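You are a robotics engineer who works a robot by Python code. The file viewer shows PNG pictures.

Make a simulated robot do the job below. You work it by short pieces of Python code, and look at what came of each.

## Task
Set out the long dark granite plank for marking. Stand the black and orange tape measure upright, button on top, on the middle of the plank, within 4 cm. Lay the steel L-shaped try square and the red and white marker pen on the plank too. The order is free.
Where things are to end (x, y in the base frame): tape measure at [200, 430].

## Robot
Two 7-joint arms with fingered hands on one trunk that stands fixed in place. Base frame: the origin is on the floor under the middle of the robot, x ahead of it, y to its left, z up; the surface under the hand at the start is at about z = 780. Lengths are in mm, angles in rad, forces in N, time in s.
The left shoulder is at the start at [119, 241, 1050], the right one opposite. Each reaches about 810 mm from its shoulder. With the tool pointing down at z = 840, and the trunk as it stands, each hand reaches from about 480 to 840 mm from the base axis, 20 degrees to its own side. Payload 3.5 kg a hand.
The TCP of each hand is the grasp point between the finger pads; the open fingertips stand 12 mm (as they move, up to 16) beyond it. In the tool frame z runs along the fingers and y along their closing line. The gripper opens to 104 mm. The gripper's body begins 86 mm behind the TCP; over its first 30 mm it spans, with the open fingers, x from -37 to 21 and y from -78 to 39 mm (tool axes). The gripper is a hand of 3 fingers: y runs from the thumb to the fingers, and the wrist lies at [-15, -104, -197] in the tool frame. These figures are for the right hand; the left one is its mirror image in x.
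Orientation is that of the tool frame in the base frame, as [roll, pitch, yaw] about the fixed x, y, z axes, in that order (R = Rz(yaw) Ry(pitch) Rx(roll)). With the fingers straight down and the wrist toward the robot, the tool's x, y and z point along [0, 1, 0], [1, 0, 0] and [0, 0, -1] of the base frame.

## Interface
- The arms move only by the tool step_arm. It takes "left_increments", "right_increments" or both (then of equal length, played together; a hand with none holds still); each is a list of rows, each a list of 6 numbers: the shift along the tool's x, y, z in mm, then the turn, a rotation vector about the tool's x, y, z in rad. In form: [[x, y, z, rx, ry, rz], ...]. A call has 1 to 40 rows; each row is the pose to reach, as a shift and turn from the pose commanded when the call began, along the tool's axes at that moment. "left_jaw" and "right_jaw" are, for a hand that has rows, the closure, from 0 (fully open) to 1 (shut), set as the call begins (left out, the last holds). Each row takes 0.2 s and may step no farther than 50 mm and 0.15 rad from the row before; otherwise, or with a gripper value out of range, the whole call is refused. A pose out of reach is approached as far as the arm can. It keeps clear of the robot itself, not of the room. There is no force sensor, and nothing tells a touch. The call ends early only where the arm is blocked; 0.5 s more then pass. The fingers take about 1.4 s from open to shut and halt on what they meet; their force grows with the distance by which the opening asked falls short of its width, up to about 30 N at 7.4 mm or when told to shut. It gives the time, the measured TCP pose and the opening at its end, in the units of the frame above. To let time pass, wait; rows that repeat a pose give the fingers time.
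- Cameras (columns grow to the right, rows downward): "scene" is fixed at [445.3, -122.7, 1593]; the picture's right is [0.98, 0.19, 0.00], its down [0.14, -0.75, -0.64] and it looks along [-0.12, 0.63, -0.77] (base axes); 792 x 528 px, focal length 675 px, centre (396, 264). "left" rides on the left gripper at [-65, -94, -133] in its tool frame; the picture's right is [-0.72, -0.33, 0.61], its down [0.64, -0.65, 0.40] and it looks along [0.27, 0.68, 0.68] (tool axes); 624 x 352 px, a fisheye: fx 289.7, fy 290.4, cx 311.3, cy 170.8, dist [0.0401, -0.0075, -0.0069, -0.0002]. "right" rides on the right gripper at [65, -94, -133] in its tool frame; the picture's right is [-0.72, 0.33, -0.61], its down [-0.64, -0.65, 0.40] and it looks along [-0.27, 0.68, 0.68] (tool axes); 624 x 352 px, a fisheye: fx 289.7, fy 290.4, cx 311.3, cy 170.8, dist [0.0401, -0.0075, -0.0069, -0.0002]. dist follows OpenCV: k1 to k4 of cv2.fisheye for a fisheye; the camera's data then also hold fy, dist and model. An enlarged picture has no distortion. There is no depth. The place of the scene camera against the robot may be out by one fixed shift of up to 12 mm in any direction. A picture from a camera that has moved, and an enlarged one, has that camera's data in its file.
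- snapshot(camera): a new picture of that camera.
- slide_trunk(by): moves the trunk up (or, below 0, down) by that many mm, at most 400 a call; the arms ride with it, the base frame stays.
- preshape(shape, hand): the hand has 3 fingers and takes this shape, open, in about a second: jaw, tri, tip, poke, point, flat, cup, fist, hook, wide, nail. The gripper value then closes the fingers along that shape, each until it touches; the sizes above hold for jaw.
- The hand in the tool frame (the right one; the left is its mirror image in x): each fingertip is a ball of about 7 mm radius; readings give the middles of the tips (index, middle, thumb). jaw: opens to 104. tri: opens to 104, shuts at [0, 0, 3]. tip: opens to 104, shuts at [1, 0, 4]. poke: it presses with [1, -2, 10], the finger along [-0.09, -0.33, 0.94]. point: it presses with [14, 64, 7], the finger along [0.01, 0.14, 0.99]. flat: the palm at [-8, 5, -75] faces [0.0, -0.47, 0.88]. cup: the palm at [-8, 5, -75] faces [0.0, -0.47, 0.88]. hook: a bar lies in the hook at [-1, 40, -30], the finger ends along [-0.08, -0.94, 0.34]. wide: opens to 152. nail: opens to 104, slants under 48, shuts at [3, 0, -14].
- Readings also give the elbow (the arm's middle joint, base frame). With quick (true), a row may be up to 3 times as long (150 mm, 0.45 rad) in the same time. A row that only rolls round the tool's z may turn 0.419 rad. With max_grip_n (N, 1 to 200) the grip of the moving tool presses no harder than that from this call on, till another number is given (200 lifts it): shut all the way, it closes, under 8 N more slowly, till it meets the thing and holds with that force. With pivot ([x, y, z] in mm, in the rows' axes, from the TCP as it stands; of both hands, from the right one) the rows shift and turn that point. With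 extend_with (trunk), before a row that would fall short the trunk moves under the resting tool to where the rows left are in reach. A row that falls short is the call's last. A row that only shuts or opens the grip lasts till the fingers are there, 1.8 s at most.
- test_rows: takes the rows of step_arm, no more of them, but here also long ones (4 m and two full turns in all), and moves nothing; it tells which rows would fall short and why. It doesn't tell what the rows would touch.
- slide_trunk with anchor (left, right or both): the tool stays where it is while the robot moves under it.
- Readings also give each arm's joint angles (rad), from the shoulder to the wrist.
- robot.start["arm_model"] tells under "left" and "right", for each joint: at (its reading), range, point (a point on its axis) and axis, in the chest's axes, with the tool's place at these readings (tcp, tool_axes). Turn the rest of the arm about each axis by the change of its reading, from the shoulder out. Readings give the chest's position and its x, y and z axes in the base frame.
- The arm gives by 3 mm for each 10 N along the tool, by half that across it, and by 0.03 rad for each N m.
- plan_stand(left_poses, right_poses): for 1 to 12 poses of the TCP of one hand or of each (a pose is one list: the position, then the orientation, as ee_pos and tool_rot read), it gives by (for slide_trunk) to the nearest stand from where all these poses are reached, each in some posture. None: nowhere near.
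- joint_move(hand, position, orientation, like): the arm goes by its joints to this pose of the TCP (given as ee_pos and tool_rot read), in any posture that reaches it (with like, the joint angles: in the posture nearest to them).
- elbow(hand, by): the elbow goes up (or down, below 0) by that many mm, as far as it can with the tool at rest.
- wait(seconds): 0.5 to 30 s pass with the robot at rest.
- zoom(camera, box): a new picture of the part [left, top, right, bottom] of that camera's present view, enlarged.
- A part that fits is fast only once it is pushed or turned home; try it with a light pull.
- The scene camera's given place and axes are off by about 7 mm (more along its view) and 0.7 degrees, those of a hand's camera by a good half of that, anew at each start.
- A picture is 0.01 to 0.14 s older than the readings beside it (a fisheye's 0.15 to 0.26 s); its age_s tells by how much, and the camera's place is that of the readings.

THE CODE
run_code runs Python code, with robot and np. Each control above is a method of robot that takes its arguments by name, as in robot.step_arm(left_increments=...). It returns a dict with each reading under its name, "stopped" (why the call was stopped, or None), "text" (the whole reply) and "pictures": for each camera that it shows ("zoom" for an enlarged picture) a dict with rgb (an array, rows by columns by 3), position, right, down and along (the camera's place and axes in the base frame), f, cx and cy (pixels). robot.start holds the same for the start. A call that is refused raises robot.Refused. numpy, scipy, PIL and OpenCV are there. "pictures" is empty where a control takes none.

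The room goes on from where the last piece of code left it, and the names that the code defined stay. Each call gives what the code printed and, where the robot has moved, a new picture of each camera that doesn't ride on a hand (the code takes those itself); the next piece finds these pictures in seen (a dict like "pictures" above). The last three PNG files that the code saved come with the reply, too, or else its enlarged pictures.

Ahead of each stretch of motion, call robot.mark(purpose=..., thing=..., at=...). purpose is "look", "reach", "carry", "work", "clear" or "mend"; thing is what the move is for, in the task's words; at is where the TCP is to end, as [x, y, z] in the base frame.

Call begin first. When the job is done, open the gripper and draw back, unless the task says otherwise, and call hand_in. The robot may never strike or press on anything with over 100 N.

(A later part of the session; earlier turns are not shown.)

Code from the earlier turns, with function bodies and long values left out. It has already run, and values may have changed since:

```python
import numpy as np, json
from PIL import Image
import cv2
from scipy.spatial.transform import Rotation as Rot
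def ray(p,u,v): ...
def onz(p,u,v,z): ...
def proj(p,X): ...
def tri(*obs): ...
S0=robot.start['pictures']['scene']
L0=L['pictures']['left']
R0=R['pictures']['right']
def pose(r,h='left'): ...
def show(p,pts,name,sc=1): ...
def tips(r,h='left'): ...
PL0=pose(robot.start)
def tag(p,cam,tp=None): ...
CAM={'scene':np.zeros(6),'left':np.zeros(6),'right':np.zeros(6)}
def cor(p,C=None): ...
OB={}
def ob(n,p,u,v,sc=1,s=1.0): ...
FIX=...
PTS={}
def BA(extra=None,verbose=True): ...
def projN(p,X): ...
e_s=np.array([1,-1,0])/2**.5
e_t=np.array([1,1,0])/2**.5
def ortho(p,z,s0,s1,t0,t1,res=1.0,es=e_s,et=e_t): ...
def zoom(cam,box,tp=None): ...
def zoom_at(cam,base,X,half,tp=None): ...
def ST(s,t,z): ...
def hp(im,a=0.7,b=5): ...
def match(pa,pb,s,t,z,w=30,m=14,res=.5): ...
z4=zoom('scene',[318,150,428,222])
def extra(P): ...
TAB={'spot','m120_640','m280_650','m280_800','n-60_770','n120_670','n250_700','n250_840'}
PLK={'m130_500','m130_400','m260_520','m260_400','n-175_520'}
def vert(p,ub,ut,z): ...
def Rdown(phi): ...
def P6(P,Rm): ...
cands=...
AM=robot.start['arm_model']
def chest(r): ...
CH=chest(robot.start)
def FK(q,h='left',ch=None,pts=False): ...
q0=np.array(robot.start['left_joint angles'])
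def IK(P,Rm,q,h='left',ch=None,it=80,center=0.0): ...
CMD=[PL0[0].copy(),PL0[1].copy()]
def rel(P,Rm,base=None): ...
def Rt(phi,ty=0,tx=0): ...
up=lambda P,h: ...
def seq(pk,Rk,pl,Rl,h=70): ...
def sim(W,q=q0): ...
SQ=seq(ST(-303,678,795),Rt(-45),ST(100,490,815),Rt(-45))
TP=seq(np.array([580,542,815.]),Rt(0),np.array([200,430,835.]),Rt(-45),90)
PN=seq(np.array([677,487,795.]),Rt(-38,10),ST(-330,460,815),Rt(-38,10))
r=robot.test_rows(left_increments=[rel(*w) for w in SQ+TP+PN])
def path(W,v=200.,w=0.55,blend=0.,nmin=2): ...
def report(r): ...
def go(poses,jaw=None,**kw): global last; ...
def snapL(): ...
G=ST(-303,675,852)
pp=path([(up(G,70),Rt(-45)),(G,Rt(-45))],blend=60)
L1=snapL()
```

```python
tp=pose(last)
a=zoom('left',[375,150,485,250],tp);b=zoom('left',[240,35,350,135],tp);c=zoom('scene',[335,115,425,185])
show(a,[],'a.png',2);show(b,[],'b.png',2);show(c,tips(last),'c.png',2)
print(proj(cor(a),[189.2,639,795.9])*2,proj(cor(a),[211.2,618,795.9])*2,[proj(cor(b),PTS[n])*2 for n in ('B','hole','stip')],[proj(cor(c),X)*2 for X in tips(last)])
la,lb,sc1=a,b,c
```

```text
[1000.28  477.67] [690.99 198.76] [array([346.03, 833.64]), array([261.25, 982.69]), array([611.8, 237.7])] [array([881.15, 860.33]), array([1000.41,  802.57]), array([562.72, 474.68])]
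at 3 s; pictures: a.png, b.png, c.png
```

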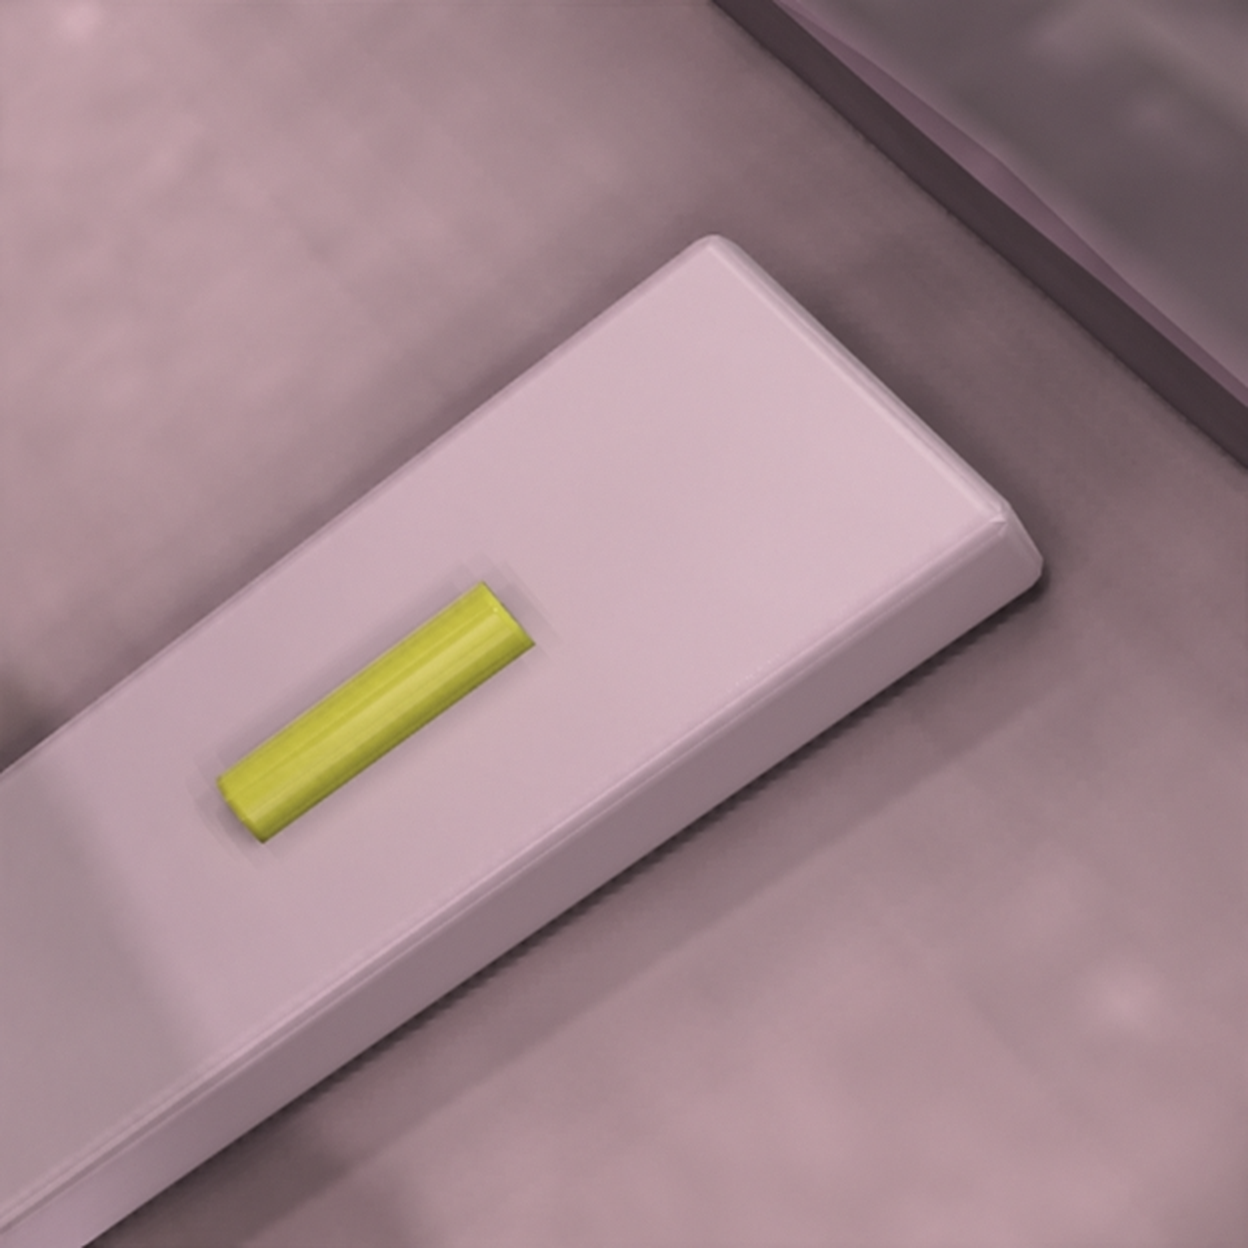

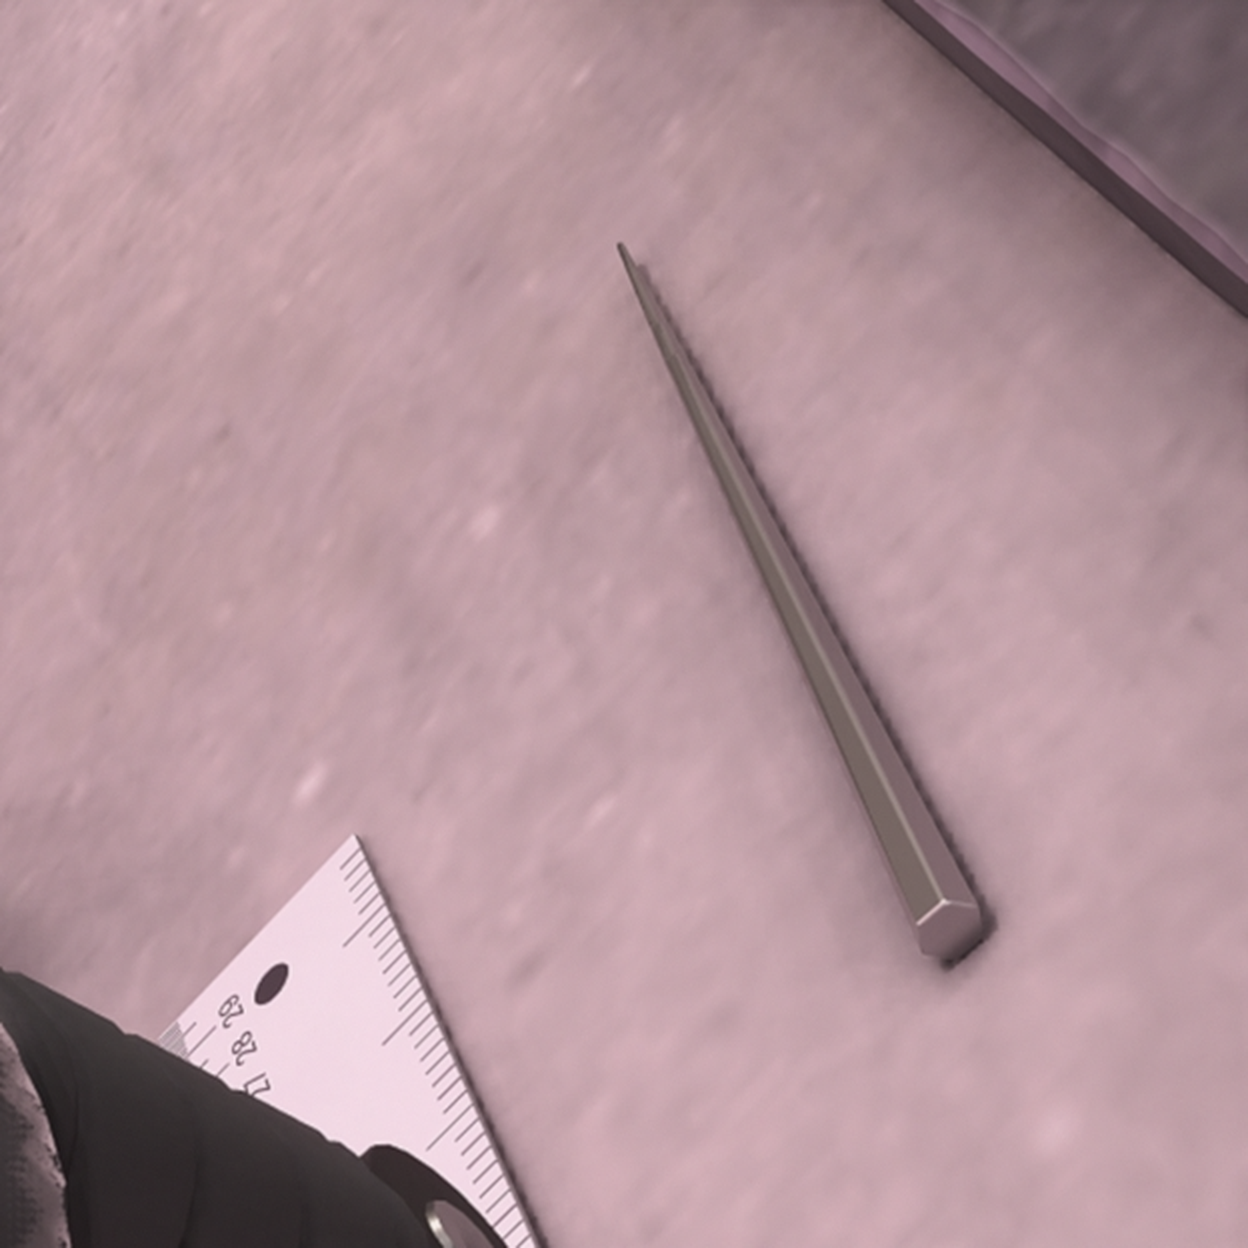

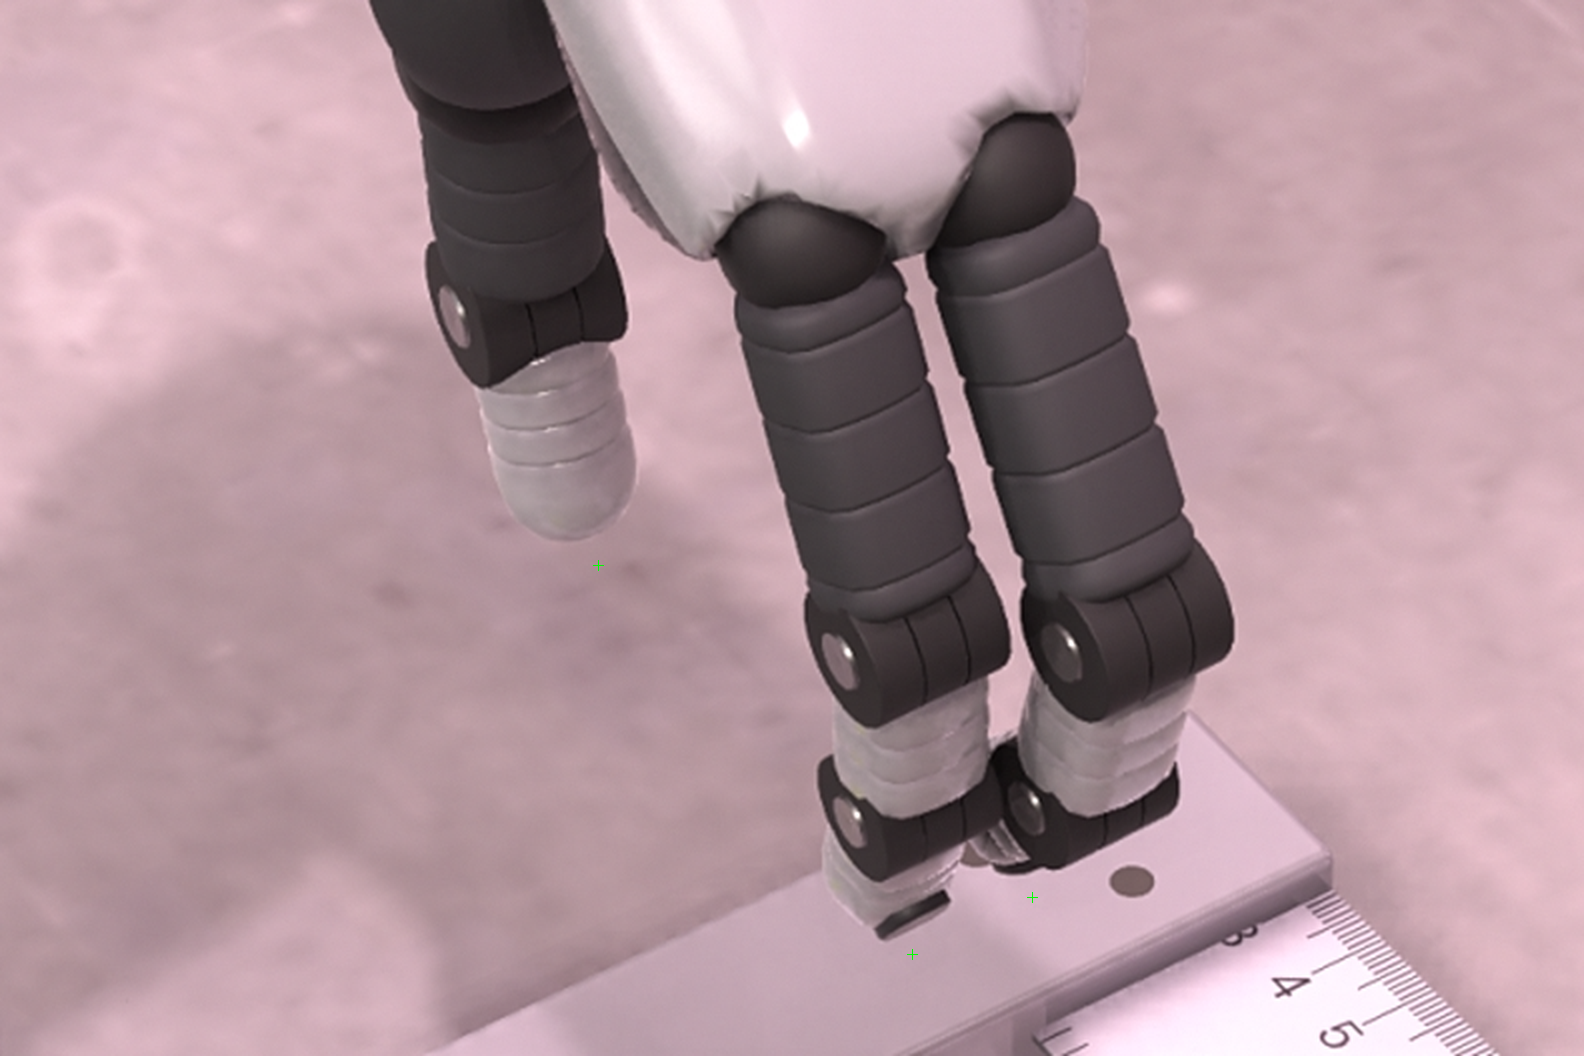

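```python
for n,lst in {'B':[(lb,356,834)],'hole':[(lb,272,984)],'stip':[(lb,620,243)],'spot':[(lb,308,787)],
 'c_out':[(la,1002,517),(z4,163,699)],'c_in':[(la,712,240),(z4,301,850)],'v1':[(la,484,583),(z4,458,682)],'v2':[(la,535,643),(z4,430,650)],'v3':[(la,217,783),(z4,638,595)],'sp2':[(la,1127,1000),(z4,90,592)]}.items():
    for p,u,v in lst: ob(n,p,u,v,2,1.5)
TAB.add('sp2')
FIX.append((sc1,567/2,473/2,tips(last)[2],4))
for (s,t,z) in [(-330,530,802),(-230,530,802),(-380,510,802),(-220,640,782),(-380,660,782)]:
    a=zoom_at('left',L1,ST(s,t,z),55,tp);b=zoom_at('scene',S0,ST(s,t,z),45)
    mx,ds,dt,ua,ub=match(a,b,s,t,z,w=20,m=8);print(s,t,z,round(mx,2),round(ds,1),round(dt,1),tri((cor(a),*ua),(cor(b),*ub)))
    if mx>.6: n=f'o{s}_{t}';ob(n,a,*ua,1,1.5);ob(n,b,*ub,1,1.5);(PLK if z>790 else TAB).add(n)
BA(extra)
ZT=np.mean([PTS[n][2] for n in TAB]);ZP=np.mean([PTS[n][2] for n in PLK]);print(ZT,ZP)
for n in ('c_out','c_in','B','A'): print(n,PTS[n]@e_s,PTS[n]@e_t,PTS[n][2])
```

```text
-330 530 802 0.96 0.2 -0.8 (array([141.1 , 607.79, 801.58]), [0.3, 0.3])
-230 530 802 0.97 1.7 -1.1 (array([212.35, 536.36, 800.92]), [0.2, 0.2])
-380 510 802 0.18 -8.0 -0.2 (array([ 90.58, 630.45, 805.96]), [2.5, 2.5])
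-220 640 782 0.93 1.1 0.5 (array([297.76, 607.94, 781.4 ]), [0.3, 0.3])
-380 660 782 0.88 -0.7 0.8 (array([198.08, 735.45, 782.72]), [0.3, 0.3])
{'scene': array([-1.96,  4.55, -0.2 , -5.41,  3.82,  6.19]), 'left': array([-0.92, -1.74, -2.75, -3.9 , -1.86,  5.22]), 'right': array([ 0.13,  0.91,  1.48, -3.15,  3.83,  9.81])} cost 26.196768587311688
A [510.49 539.4  781.58] [0.82 1.   1.39] [[0.3, -0.2], [-0.3, 0.2], [-0.0, -0.1], [0.1, 1.0], [-0.1, -0.5]]
B [481.22 509.53 781.41] [0.7  0.72 0.97] [[1.0, -0.4], [0.3, -0.1], [-0.5, -0.2], [0.5, 1.1], [-0.8, 0.7]]
hole [486.56 533.68 782.26] [0.68 0.71 0.97] [[0.4, -0.1], [0.5, -0.4], [-0.2, -0.1], [-1.0, 0.5], [-0.1, 0.5], [-1.0, 0.7]]
button [584.9  543.42 851.29] [1.01 1.14 1.39] [[-0.2, 0.1], [0.1, -0.2], [-0.5, 0.8]]
label [691.98 508.4  797.91] [1.42 1.29 1.72] [[-0.1, -0.0], [-0.0, 0.1], [-0.1, 0.1]]
cap [638.48 438.03 789.47] [1.26 1.1  1.62] [[-0.3, -0.3], [-0.5, 0.3], [0.4, 0.7]]
spot [498.87 497.2  780.88] [0.72 0.75 0.9 ] [[-0.1, 0.5], [-0.1, 1.7], [1.0, -0.3], [-0.9, -1.0], [-0.4, -1.1]]
stip [465.43 413.23 784.63] [0.87 0.85 1.02] [[0.0, 0.2], [0.2, 0.1], [-0.1, -0.1]]
clipTL [573.32 522.04 836.04] [1.   1.1  1.41] [[0.8, -1.5], [-0.1, 0.5], [0.2, -0.1]]
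slab [860.4  689.72 841.84] [4.63 5.99 4.87] [[-0.4, -1.7], [0.3, 0.4]]
m130_500 [444.97 261.44 800.99] [0.96 0.82 0.98] [[0.6, -0.1], [-0.1, -0.6]]
m130_400 [373.83 190.49 801.02] [1.05 0.88 0.99] [[-0.3, 0.0], [0.1, 0.4]]
m260_520 [551.18 183.64 801.03] [1.15 0.95 0.99] [[0.4, 0.3], [0.2, -0.4]]
m260_400 [465.79  98.81 801.06] [1.17 1.06 1.  ] [[-0.4, 0.7], [0.6, 0.6]]
m120_640 [537.02 368.47 780.88] [0.91 0.84 0.93] [[0.5, -0.1], [-0.1, -0.4]]
m280_650 [656.8  262.27 780.9 ] [1.22 1.02 0.93] [[0.6, 0.6], [0.3, -0.4]]
m280_800 [764.22 368.63 780.88] [1.44 1.17 0.94] [[-0.1, -0.3], [-0.2, 0.0]]
n-175_520 [242.09 493.35 801.01] [0.74 0.83 0.99] [[-0.2, -0.2], [-1.8, 0.0]]
n-60_770 [502.35 589.53 780.87] [0.85 0.97 0.94] [[-0.2, -0.4], [-1.1, -0.6]]
n120_670 [558.51 389.92 780.88] [0.97 0.91 0.93] [[-0.1, -0.1], [-0.3, -0.1]]
n250_700 [671.71 318.93 780.89] [1.2  1.07 0.93] [[-0.0, -0.1], [-0.1, -0.1]]
n250_840 [771.57 418.39 780.88] [1.4  1.24 0.94] [[-0.0, -0.2], [-0.2, -0.3]]
c_out [188.93 640.85 793.  ] [0.7  0.79 1.42] [[0.0, -0.0], [0.4, -0.1]]
c_in [209.91 620.06 792.78] [0.74 0.82 1.31] [[-0.1, 0.0], [-1.4, 0.4]]
v1 [221.9  648.59 793.96] [0.77 0.74 1.38] [[-0.1, 0.0], [-0.9, 0.4]]
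v2 [217.49 652.91 794.12] [0.76 0.73 1.41] [[-0.1, 0.0], [-1.4, 0.5]]
v3 [239.45 666.34 794.03] [0.82 0.68 1.4 ] [[-0.1, 0.0], [-0.6, 0.3]]
sp2 [181.34 669.49 780.94] [0.67 0.7  0.93] [[0.7, -0.1], [39.0, 1.4]]
o-330_530 [140.73 607.46 801.02] [0.72 0.81 0.97] [[0.0, 0.0], [0.6, 0.3]]
o-230_530 [212.24 536.22 800.98] [0.76 0.87 0.95] [[0.0, -0.2], [0.8, -1.5]]
o-220_640 [297.67 607.87 780.9 ] [0.76 0.72 0.91] [[-0.1, 0.1], [-0.7, 0.7]]
o-380_660 [197.54 736.05 780.9 ] [0.67 0.66 0.93] [[-0.1, 0.1], [-0.9, 1.6]]
[[2.5, -2.6], [3.2, -2.9], [-1.2, 4.4], [-1.0, -5.2], [-1.5, 5.1], [0.5, 0.9], [-3.0, -7.5], [-3.8, -10.2], [0.1, 1.5], [-3.4, 1.7], [-0.6, -1.2]]
780.8914550150477 801.0162359561709
c_out -319.55806231174415 586.7427873886738 793.0047737841168
c_in -290.01468672142977 586.8769185224845 792.7784868549787
B -20.024801495789134 700.566066842398 781.4139540948182
A -20.438118363695242 742.3860738939414 781.5834335406108
at 3 s; pictures: 075_zoom.png, 076_zoom.png, 077_zoom.png
```

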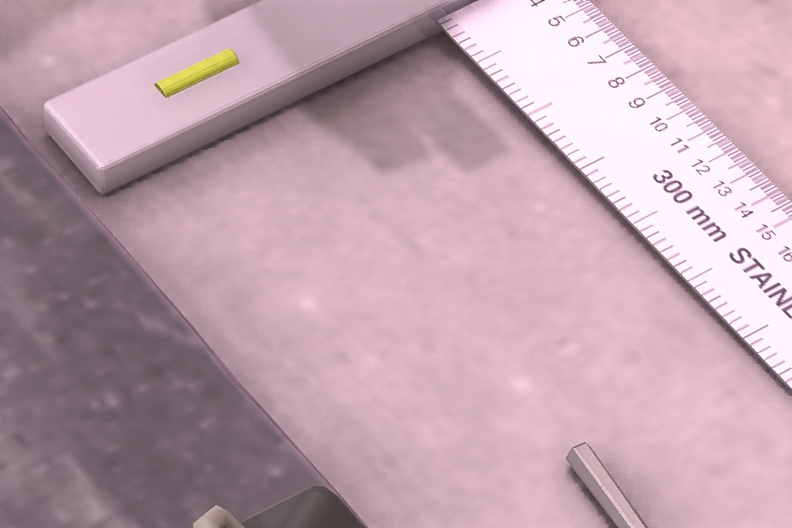

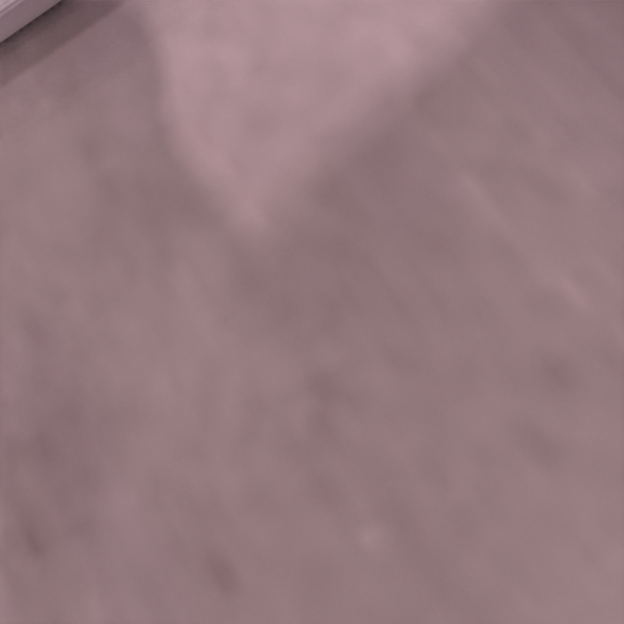

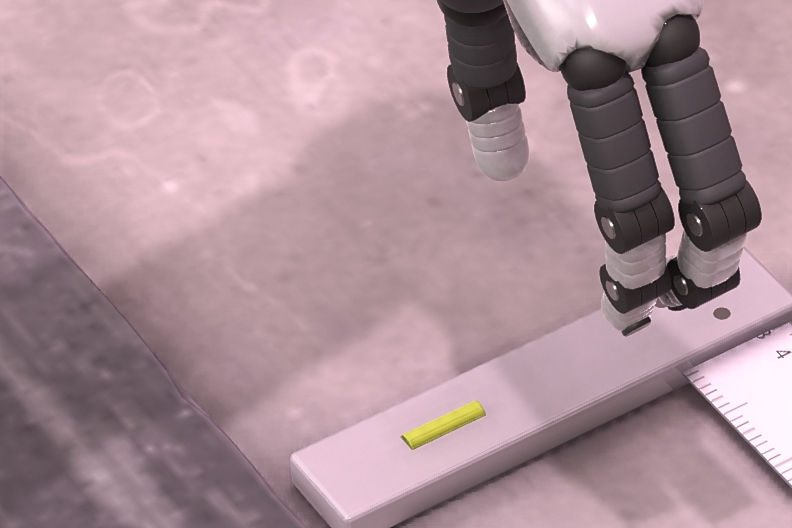

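```python
del OB['sp2'];TAB.discard('sp2');BA(extra,False)
ZT=np.mean([PTS[n][2] for n in TAB]);ZP=np.mean([PTS[n][2] for n in PLK]);print(ZT,ZP,CAM)
GS=ST(-304.3,677,792.6)
go(path([(GS,Rt(-45))],v=110))
P,_=pose(last)
if not last['stopped'] and abs(P[2]-792.5)<1.5:
    go([(GS,Rt(-45))],jaw=1.0,max_grip_n=30)
tp=pose(last);L2=snapL();a=zoom('left',[280,170,440,310],tp);c=zoom('scene',[325,135,435,215])
show(a,[],'a.png',1);show(c,[],'c.png',2)
```

```text
780.6843096237915 800.9474687474413 {'scene': array([-1.58,  4.56, -0.35, -5.39,  3.34,  6.56]), 'left': array([-1.04, -1.68, -2.57, -3.97, -1.38,  5.42]), 'right': array([ 0.02,  0.84,  1.52, -3.59,  3.75,  9.75])}
t 4.8 stopped None pos [260.8, 693.3, 792.1] rot [3.139, 0.0, 0.789] w 55.3 tips [[-5.7, 35.0, 3.6], [10.3, 34.2, 4.3], [0.1, -35.9, 2.7]]
q [-0.609, 1.218, 1.1, 0.899, 1.923, -1.682, -1.714] elbow [65.1, 531.2, 997.0] chest [97.0, 0.5, 1061.6] right [479.9, 93.1, 1063.0]
err [-2.74 -0.58 -0.5 ] [-1.83 -1.84  3.6 ] s,t -305.8236828631817 674.650579930085 tip z [np.float64(788.6), np.float64(787.9), np.float64(789.3)]
t 5.7 stopped None pos [260.6, 693.2, 792.3] rot [3.139, 0.0, 0.789] w 38.1 tips [[-5.9, 25.5, 3.5], [10.9, 24.3, 3.7], [-0.5, -27.3, 2.5]]
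q [-0.609, 1.218, 1.101, 0.899, 1.923, -1.682, -1.714] elbow [65.1, 531.2, 997.0] chest [97.0, 0.4, 1061.6] right [479.9, 93.0, 1063.0]
err [-2.94 -0.68 -0.3 ] [-1.83 -1.84  3.6 ] s,t -305.8943935413005 674.438447895729 tip z [np.float64(788.9), np.float64(788.7), np.float64(789.7)]
at 6 s; pictures: scene, a.png, c.png
```

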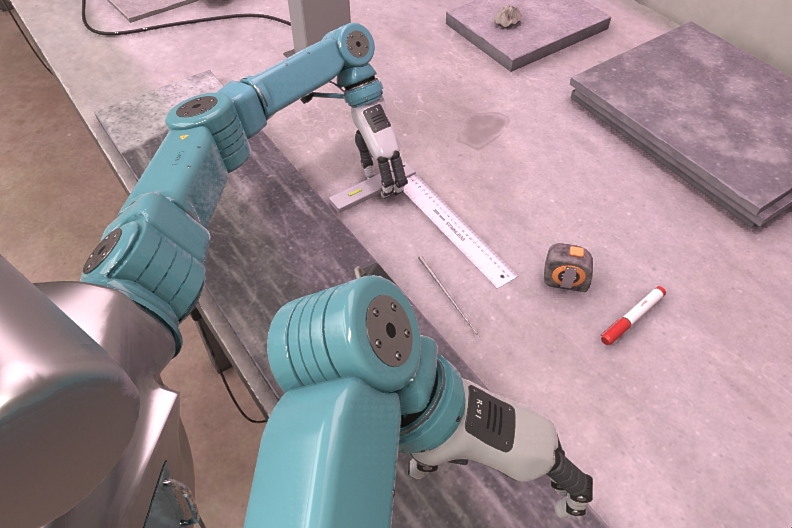

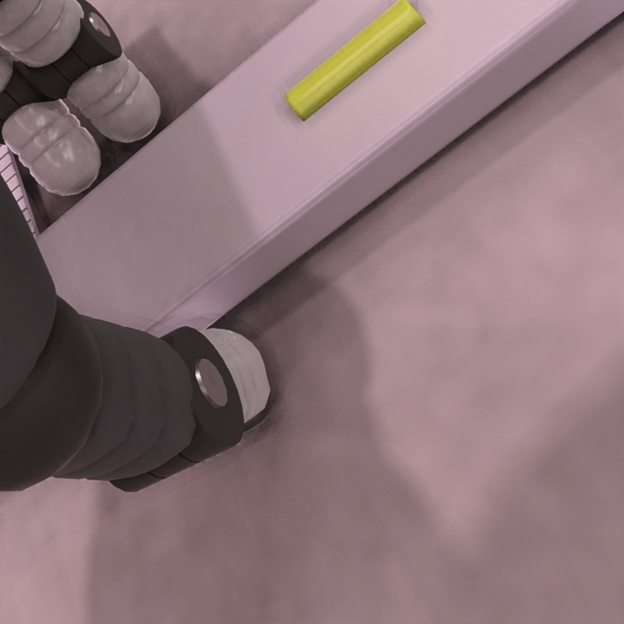

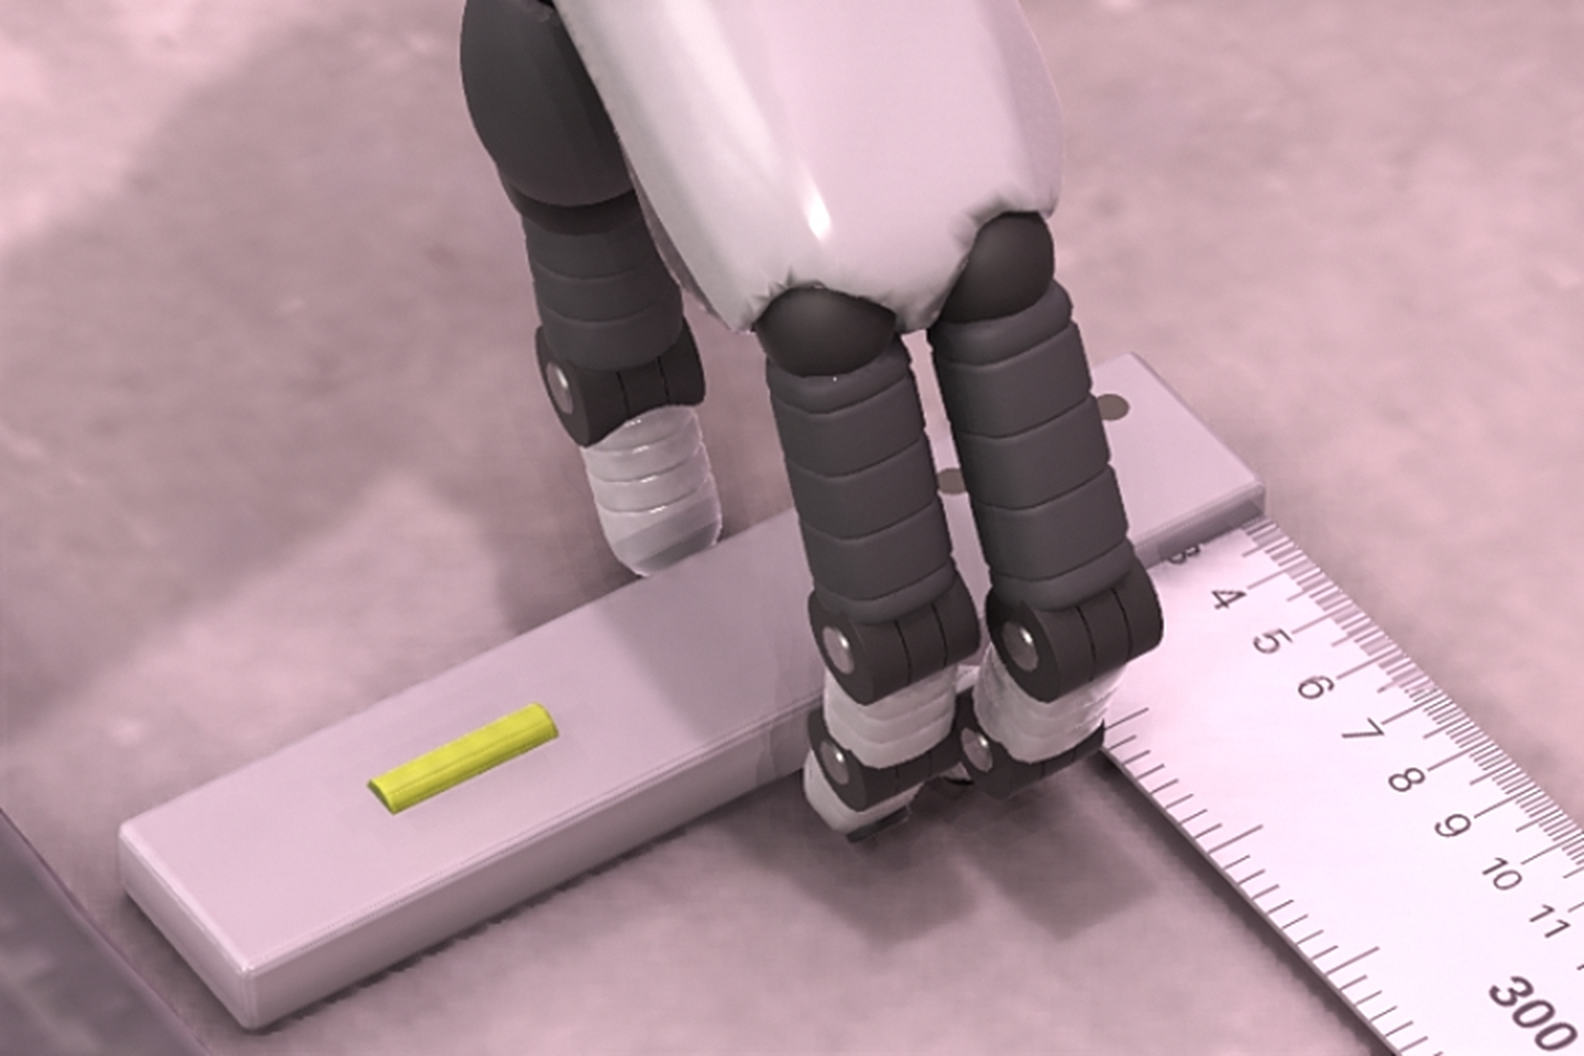

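```python
r=robot.snapshot(camera='left');print({k:v for k,v in r.items() if k!='pictures'})
a=zoom('left',[270,165,360,275],tp);c=zoom('scene',[350,155,420,205])
show(a,[],'a.png',2);show(c,[],'c.png',2)
```

```text
{'stopped': None, 'text': 'taken', 'taken': ''}
at 6 s; pictures: a.png, c.png
```

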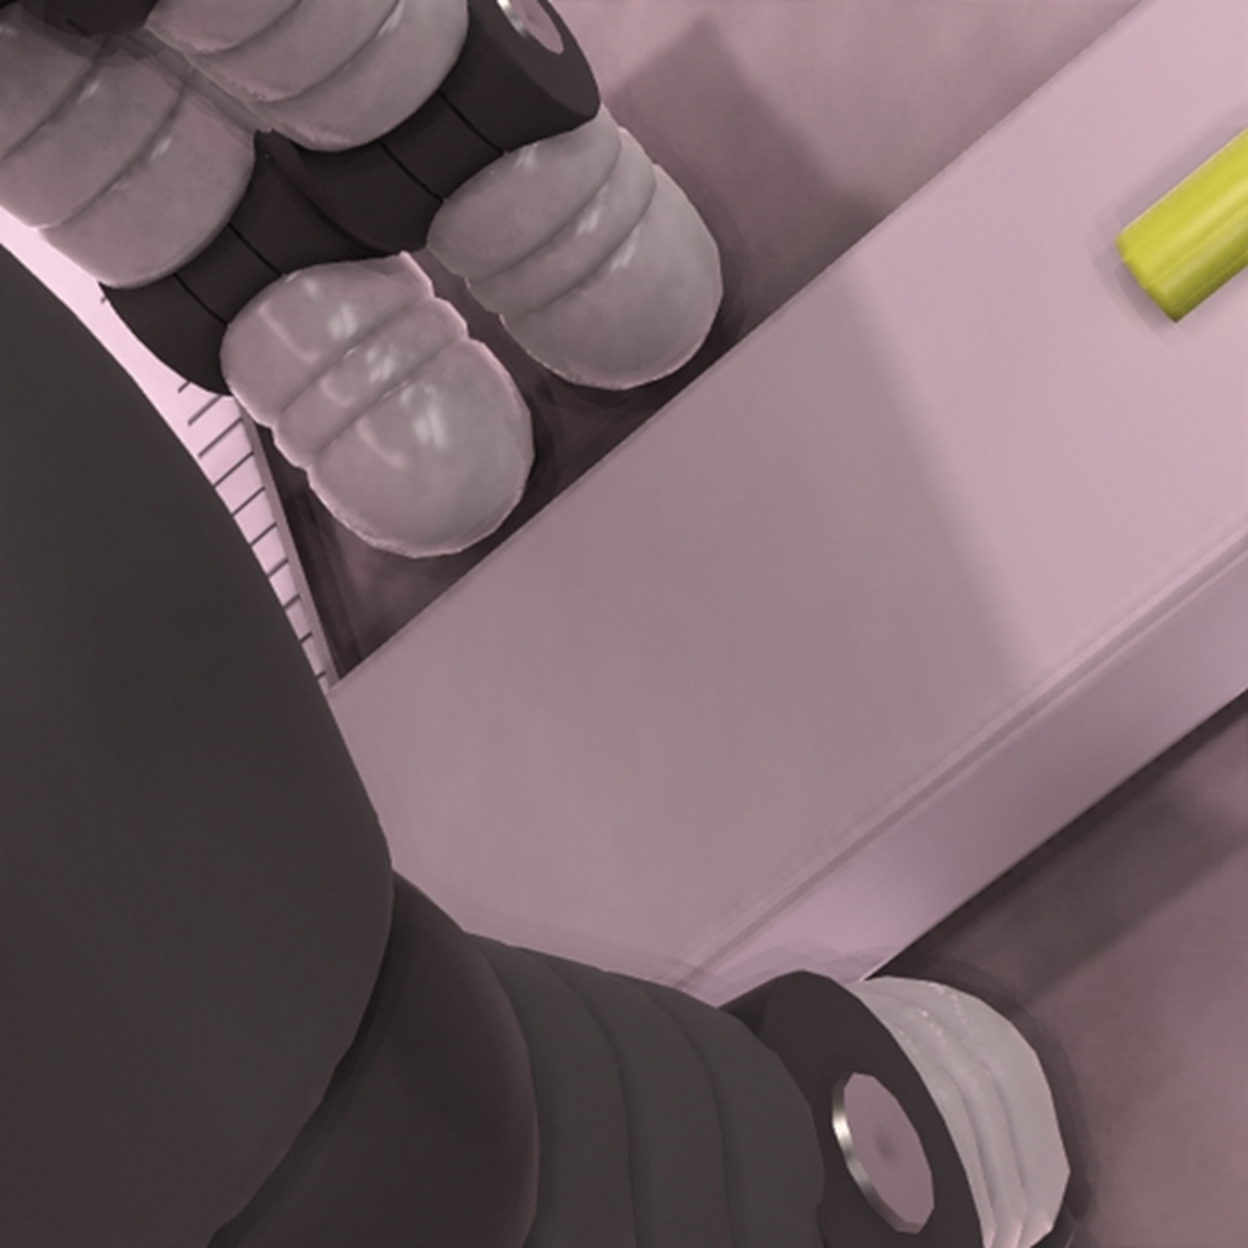

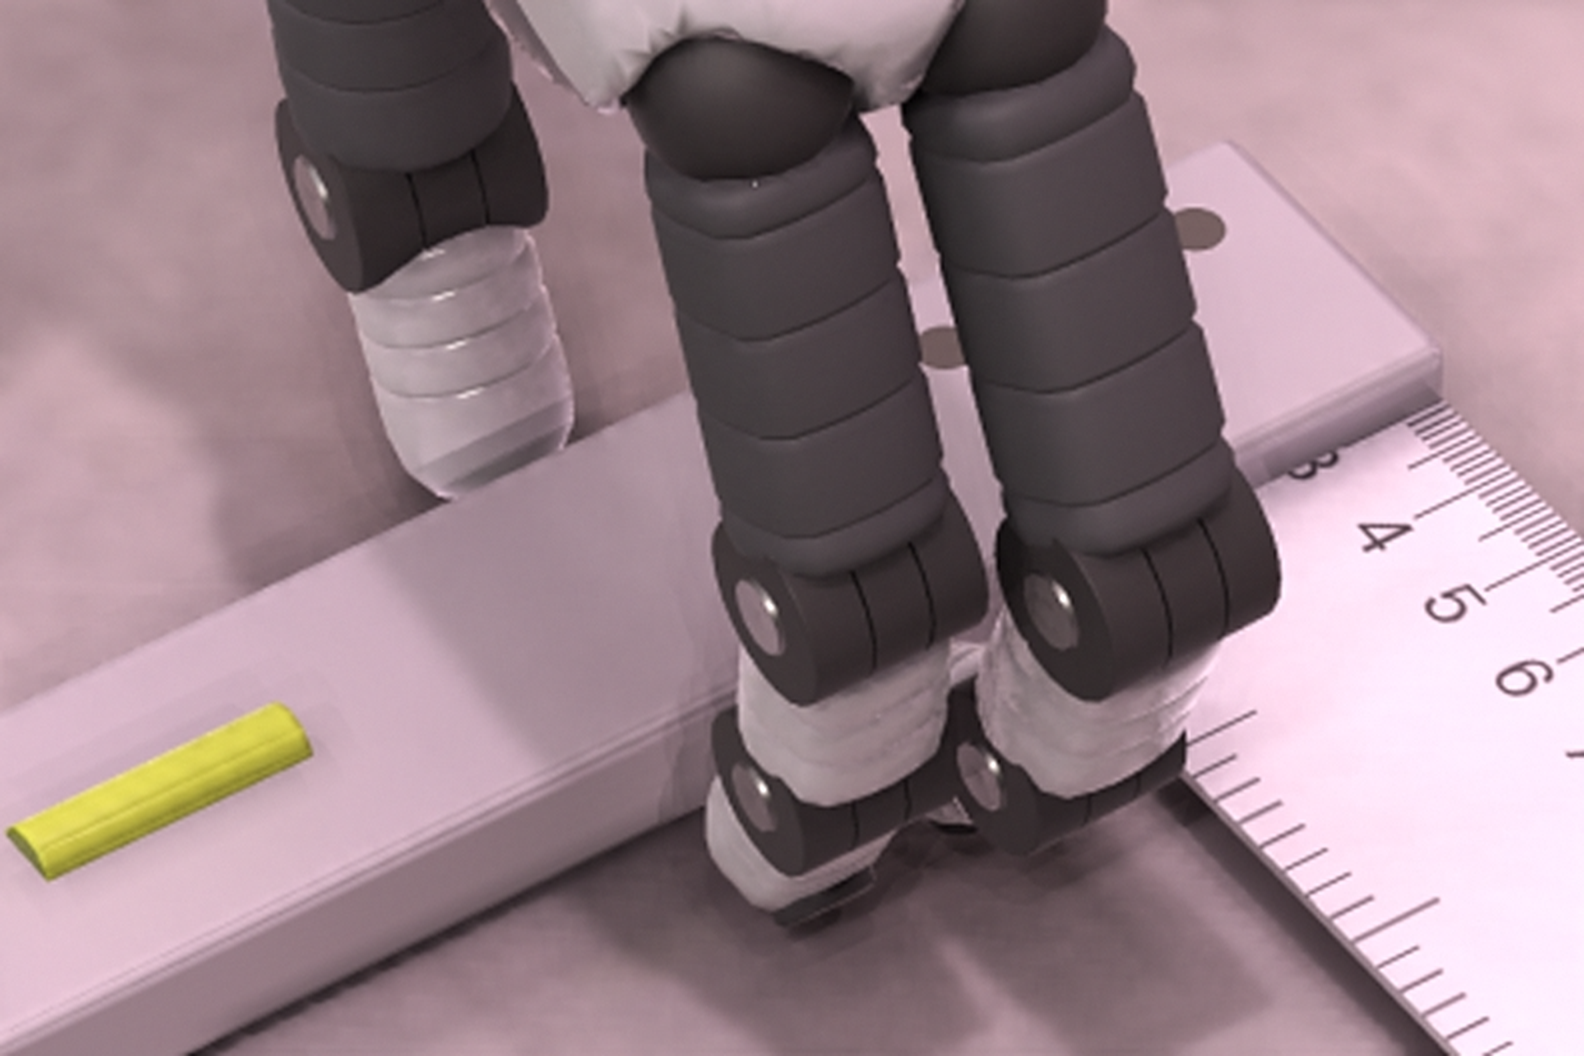

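```python
G2=ST(-304.0,677,794.1)
go([(G2,Rt(-45))]*2,jaw=1.0)
tp=pose(last);a=zoom('left',[270,165,360,275],tp);c=zoom('scene',[350,155,420,205])
show(a,[],'a.png',1);show(c,[],'c.png',1)
```

```text
t 6.5 stopped None pos [261.3, 693.2, 792.0] rot [3.141, 0.0, 0.789] w 26.9 tips [[-5.6, 18.3, 4.3], [10.5, 20.3, 2.9], [-0.1, -20.5, 2.3]]
q [-0.607, 1.22, 1.1, 0.901, 1.922, -1.681, -1.712] elbow [64.8, 531.7, 993.5] chest [97.1, 0.6, 1061.6] right [479.9, 93.2, 1063.0]
err [-2.45 -0.47 -2.1 ] [-0.42 -0.42  3.6 ] s,t -305.3994187944699 674.9334226425595 tip z [np.float64(787.7), np.float64(789.1), np.float64(789.7)]
at 7 s; pictures: scene, a.png, c.png
```

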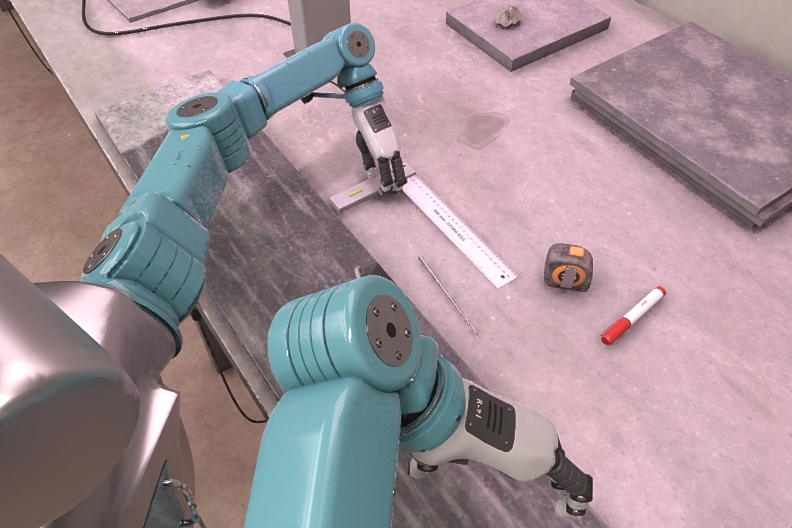

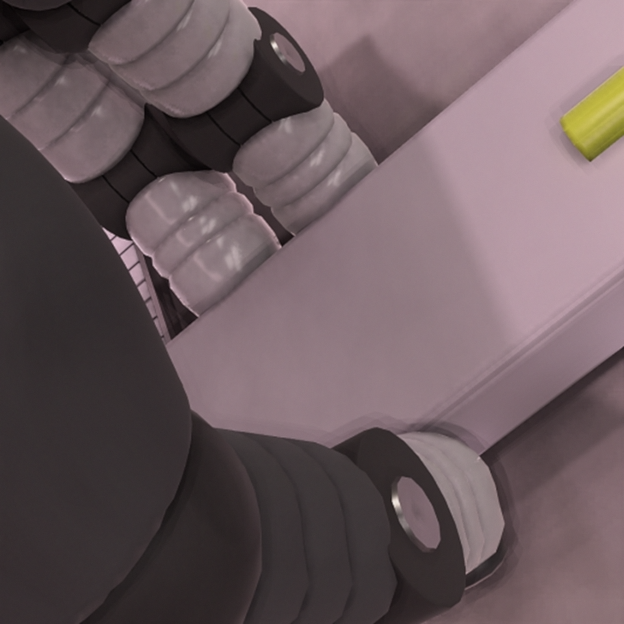

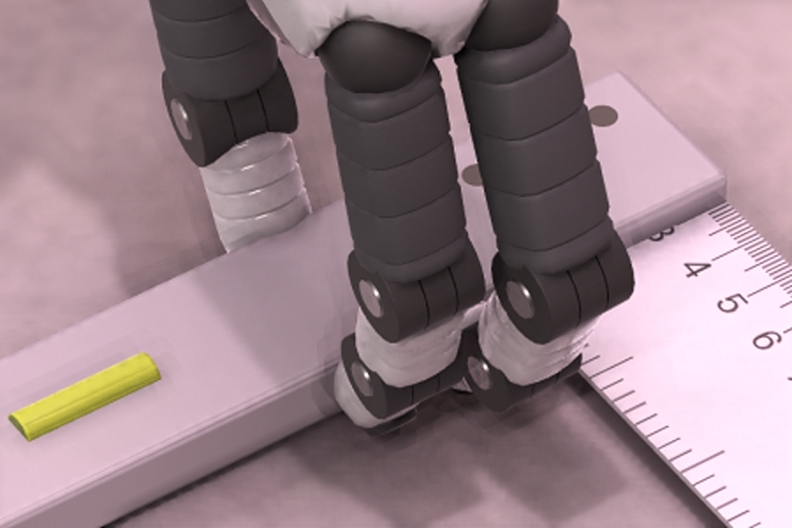

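```python
PLS=ST(105,483,813)
robot.mark(purpose='carry',thing='steel L-shaped try square',at=[float(x) for x in PLS])
go(path([(ST(-304,677,862),Rt(-45))],v=90))
tp=pose(last);L3=snapL();c=zoom('scene',[300,110,540,300])
show(L3,[],'a.png',2);show(c,[],'c.png',2)
```

```text
t 8.2 stopped None pos [263.7, 695.4, 860.4] rot [-3.138, -0.001, 0.789] w 22.5 tips [[-4.2, 20.2, 4.0], [12.0, 20.3, 4.3], [-0.1, -20.5, 2.3]]
q [-0.667, 1.26, 1.349, 0.93, 1.843, -1.829, -1.597] elbow [66.2, 536.4, 1013.6] chest [96.8, 0.3, 1064.5] right [479.9, 93.4, 1062.4]
err [-0.05  1.73 -1.6 ] [3.24 1.84 3.6 ] s,t -305.2579974382325 678.1861138360176 tip z [np.float64(856.3), np.float64(856.0), np.float64(858.2)]
at 8 s; pictures: scene, a.png, c.png
```

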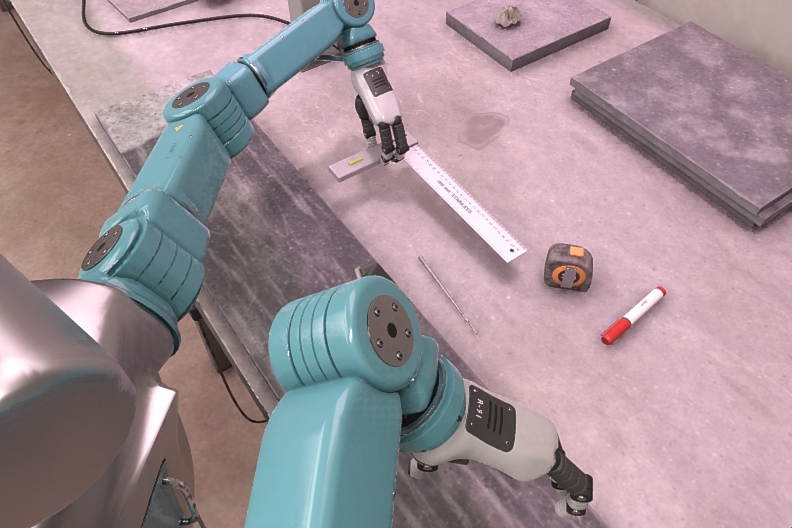

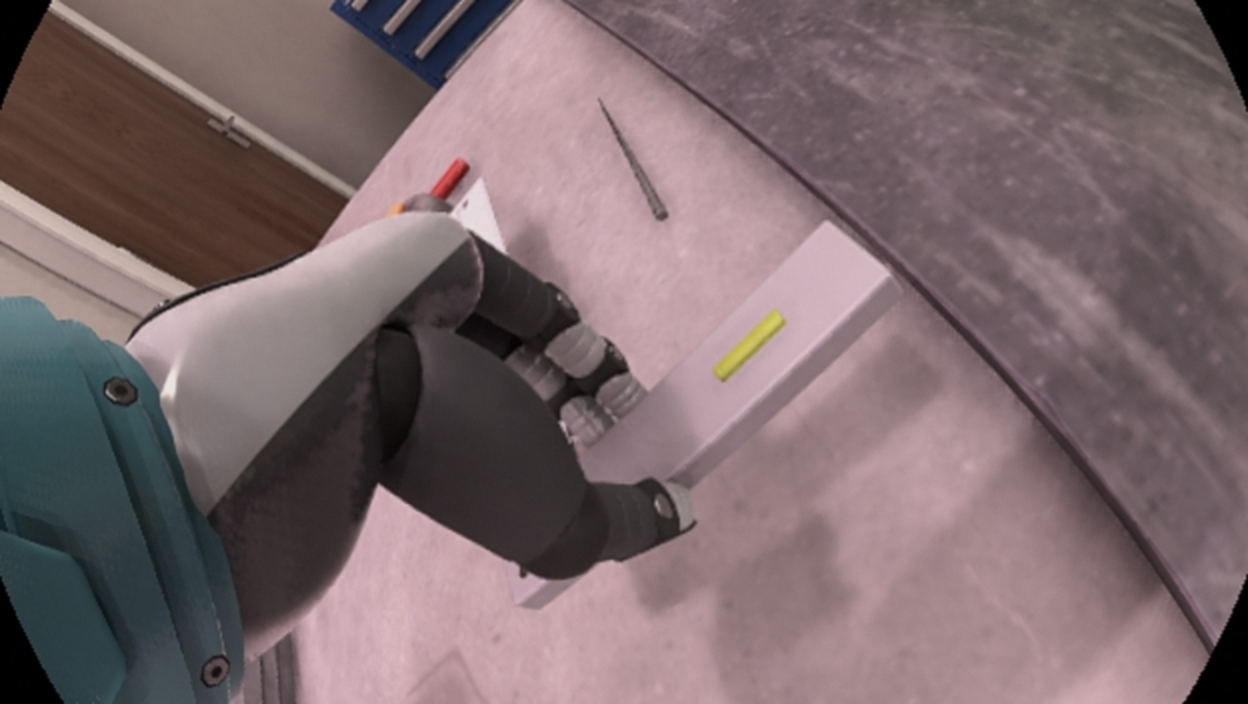

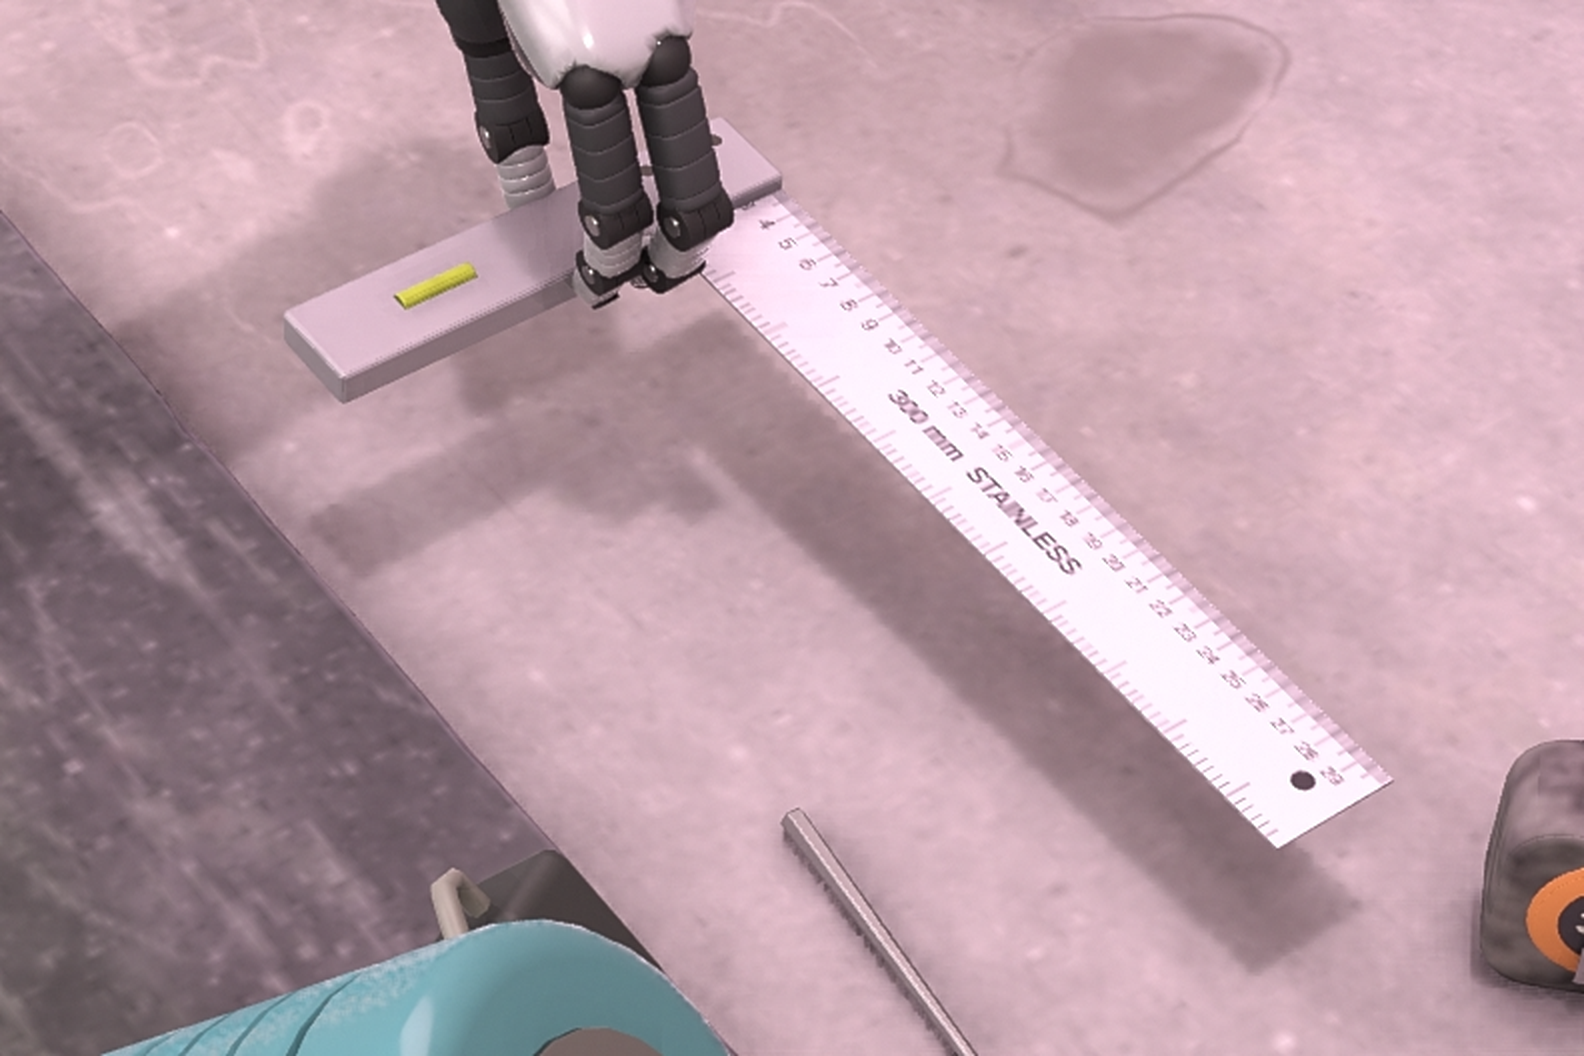

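```python
c3=c;lb3=zoom('left',[205,65,285,135],tp);show(lb3,[],'a.png',1)
print('B',tri((cor(c3),1278/2,848/2),(cor(L3),482/2,177/2)))
print('hole',tri((cor(c3),1302/2,780/2),(cor(L3),465/2,205/2)))
print('c_in',tri((cor(c3),343/2,378/2),(cor(L3),828/2,221/2)))
print('c_out',tri((cor(c3),286/2,315/2),(cor(L3),890/2,275/2)))
ims=[ortho(p,ZP,-800,500,300,620) for p in (S0,L0,R0,L1)]
im=np.vstack(ims).copy()
for k in range(4):
    for t in (340,570): cv2.line(im,(0,k*320+620-t),(1300,k*320+620-t),(0,255,0),1)
cv2.line(im,(800+430,0),(800+430,1280),(0,255,0),1);cv2.line(im,(800-760,0),(800-760,1280),(0,255,0),1)
Image.fromarray(im).save('b.png')
```

```text
B (array([489.99, 519.73, 834.55]), [1.3, 1.3])
hole (array([494.32, 543.43, 835.71]), [1.3, 1.3])
c_in (array([215.58, 618.07, 863.57]), [0.3, 0.3])
c_out (array([194.23, 638.37, 865.65]), [0.3, 0.3])
at 8 s; pictures: a.png, b.png
```

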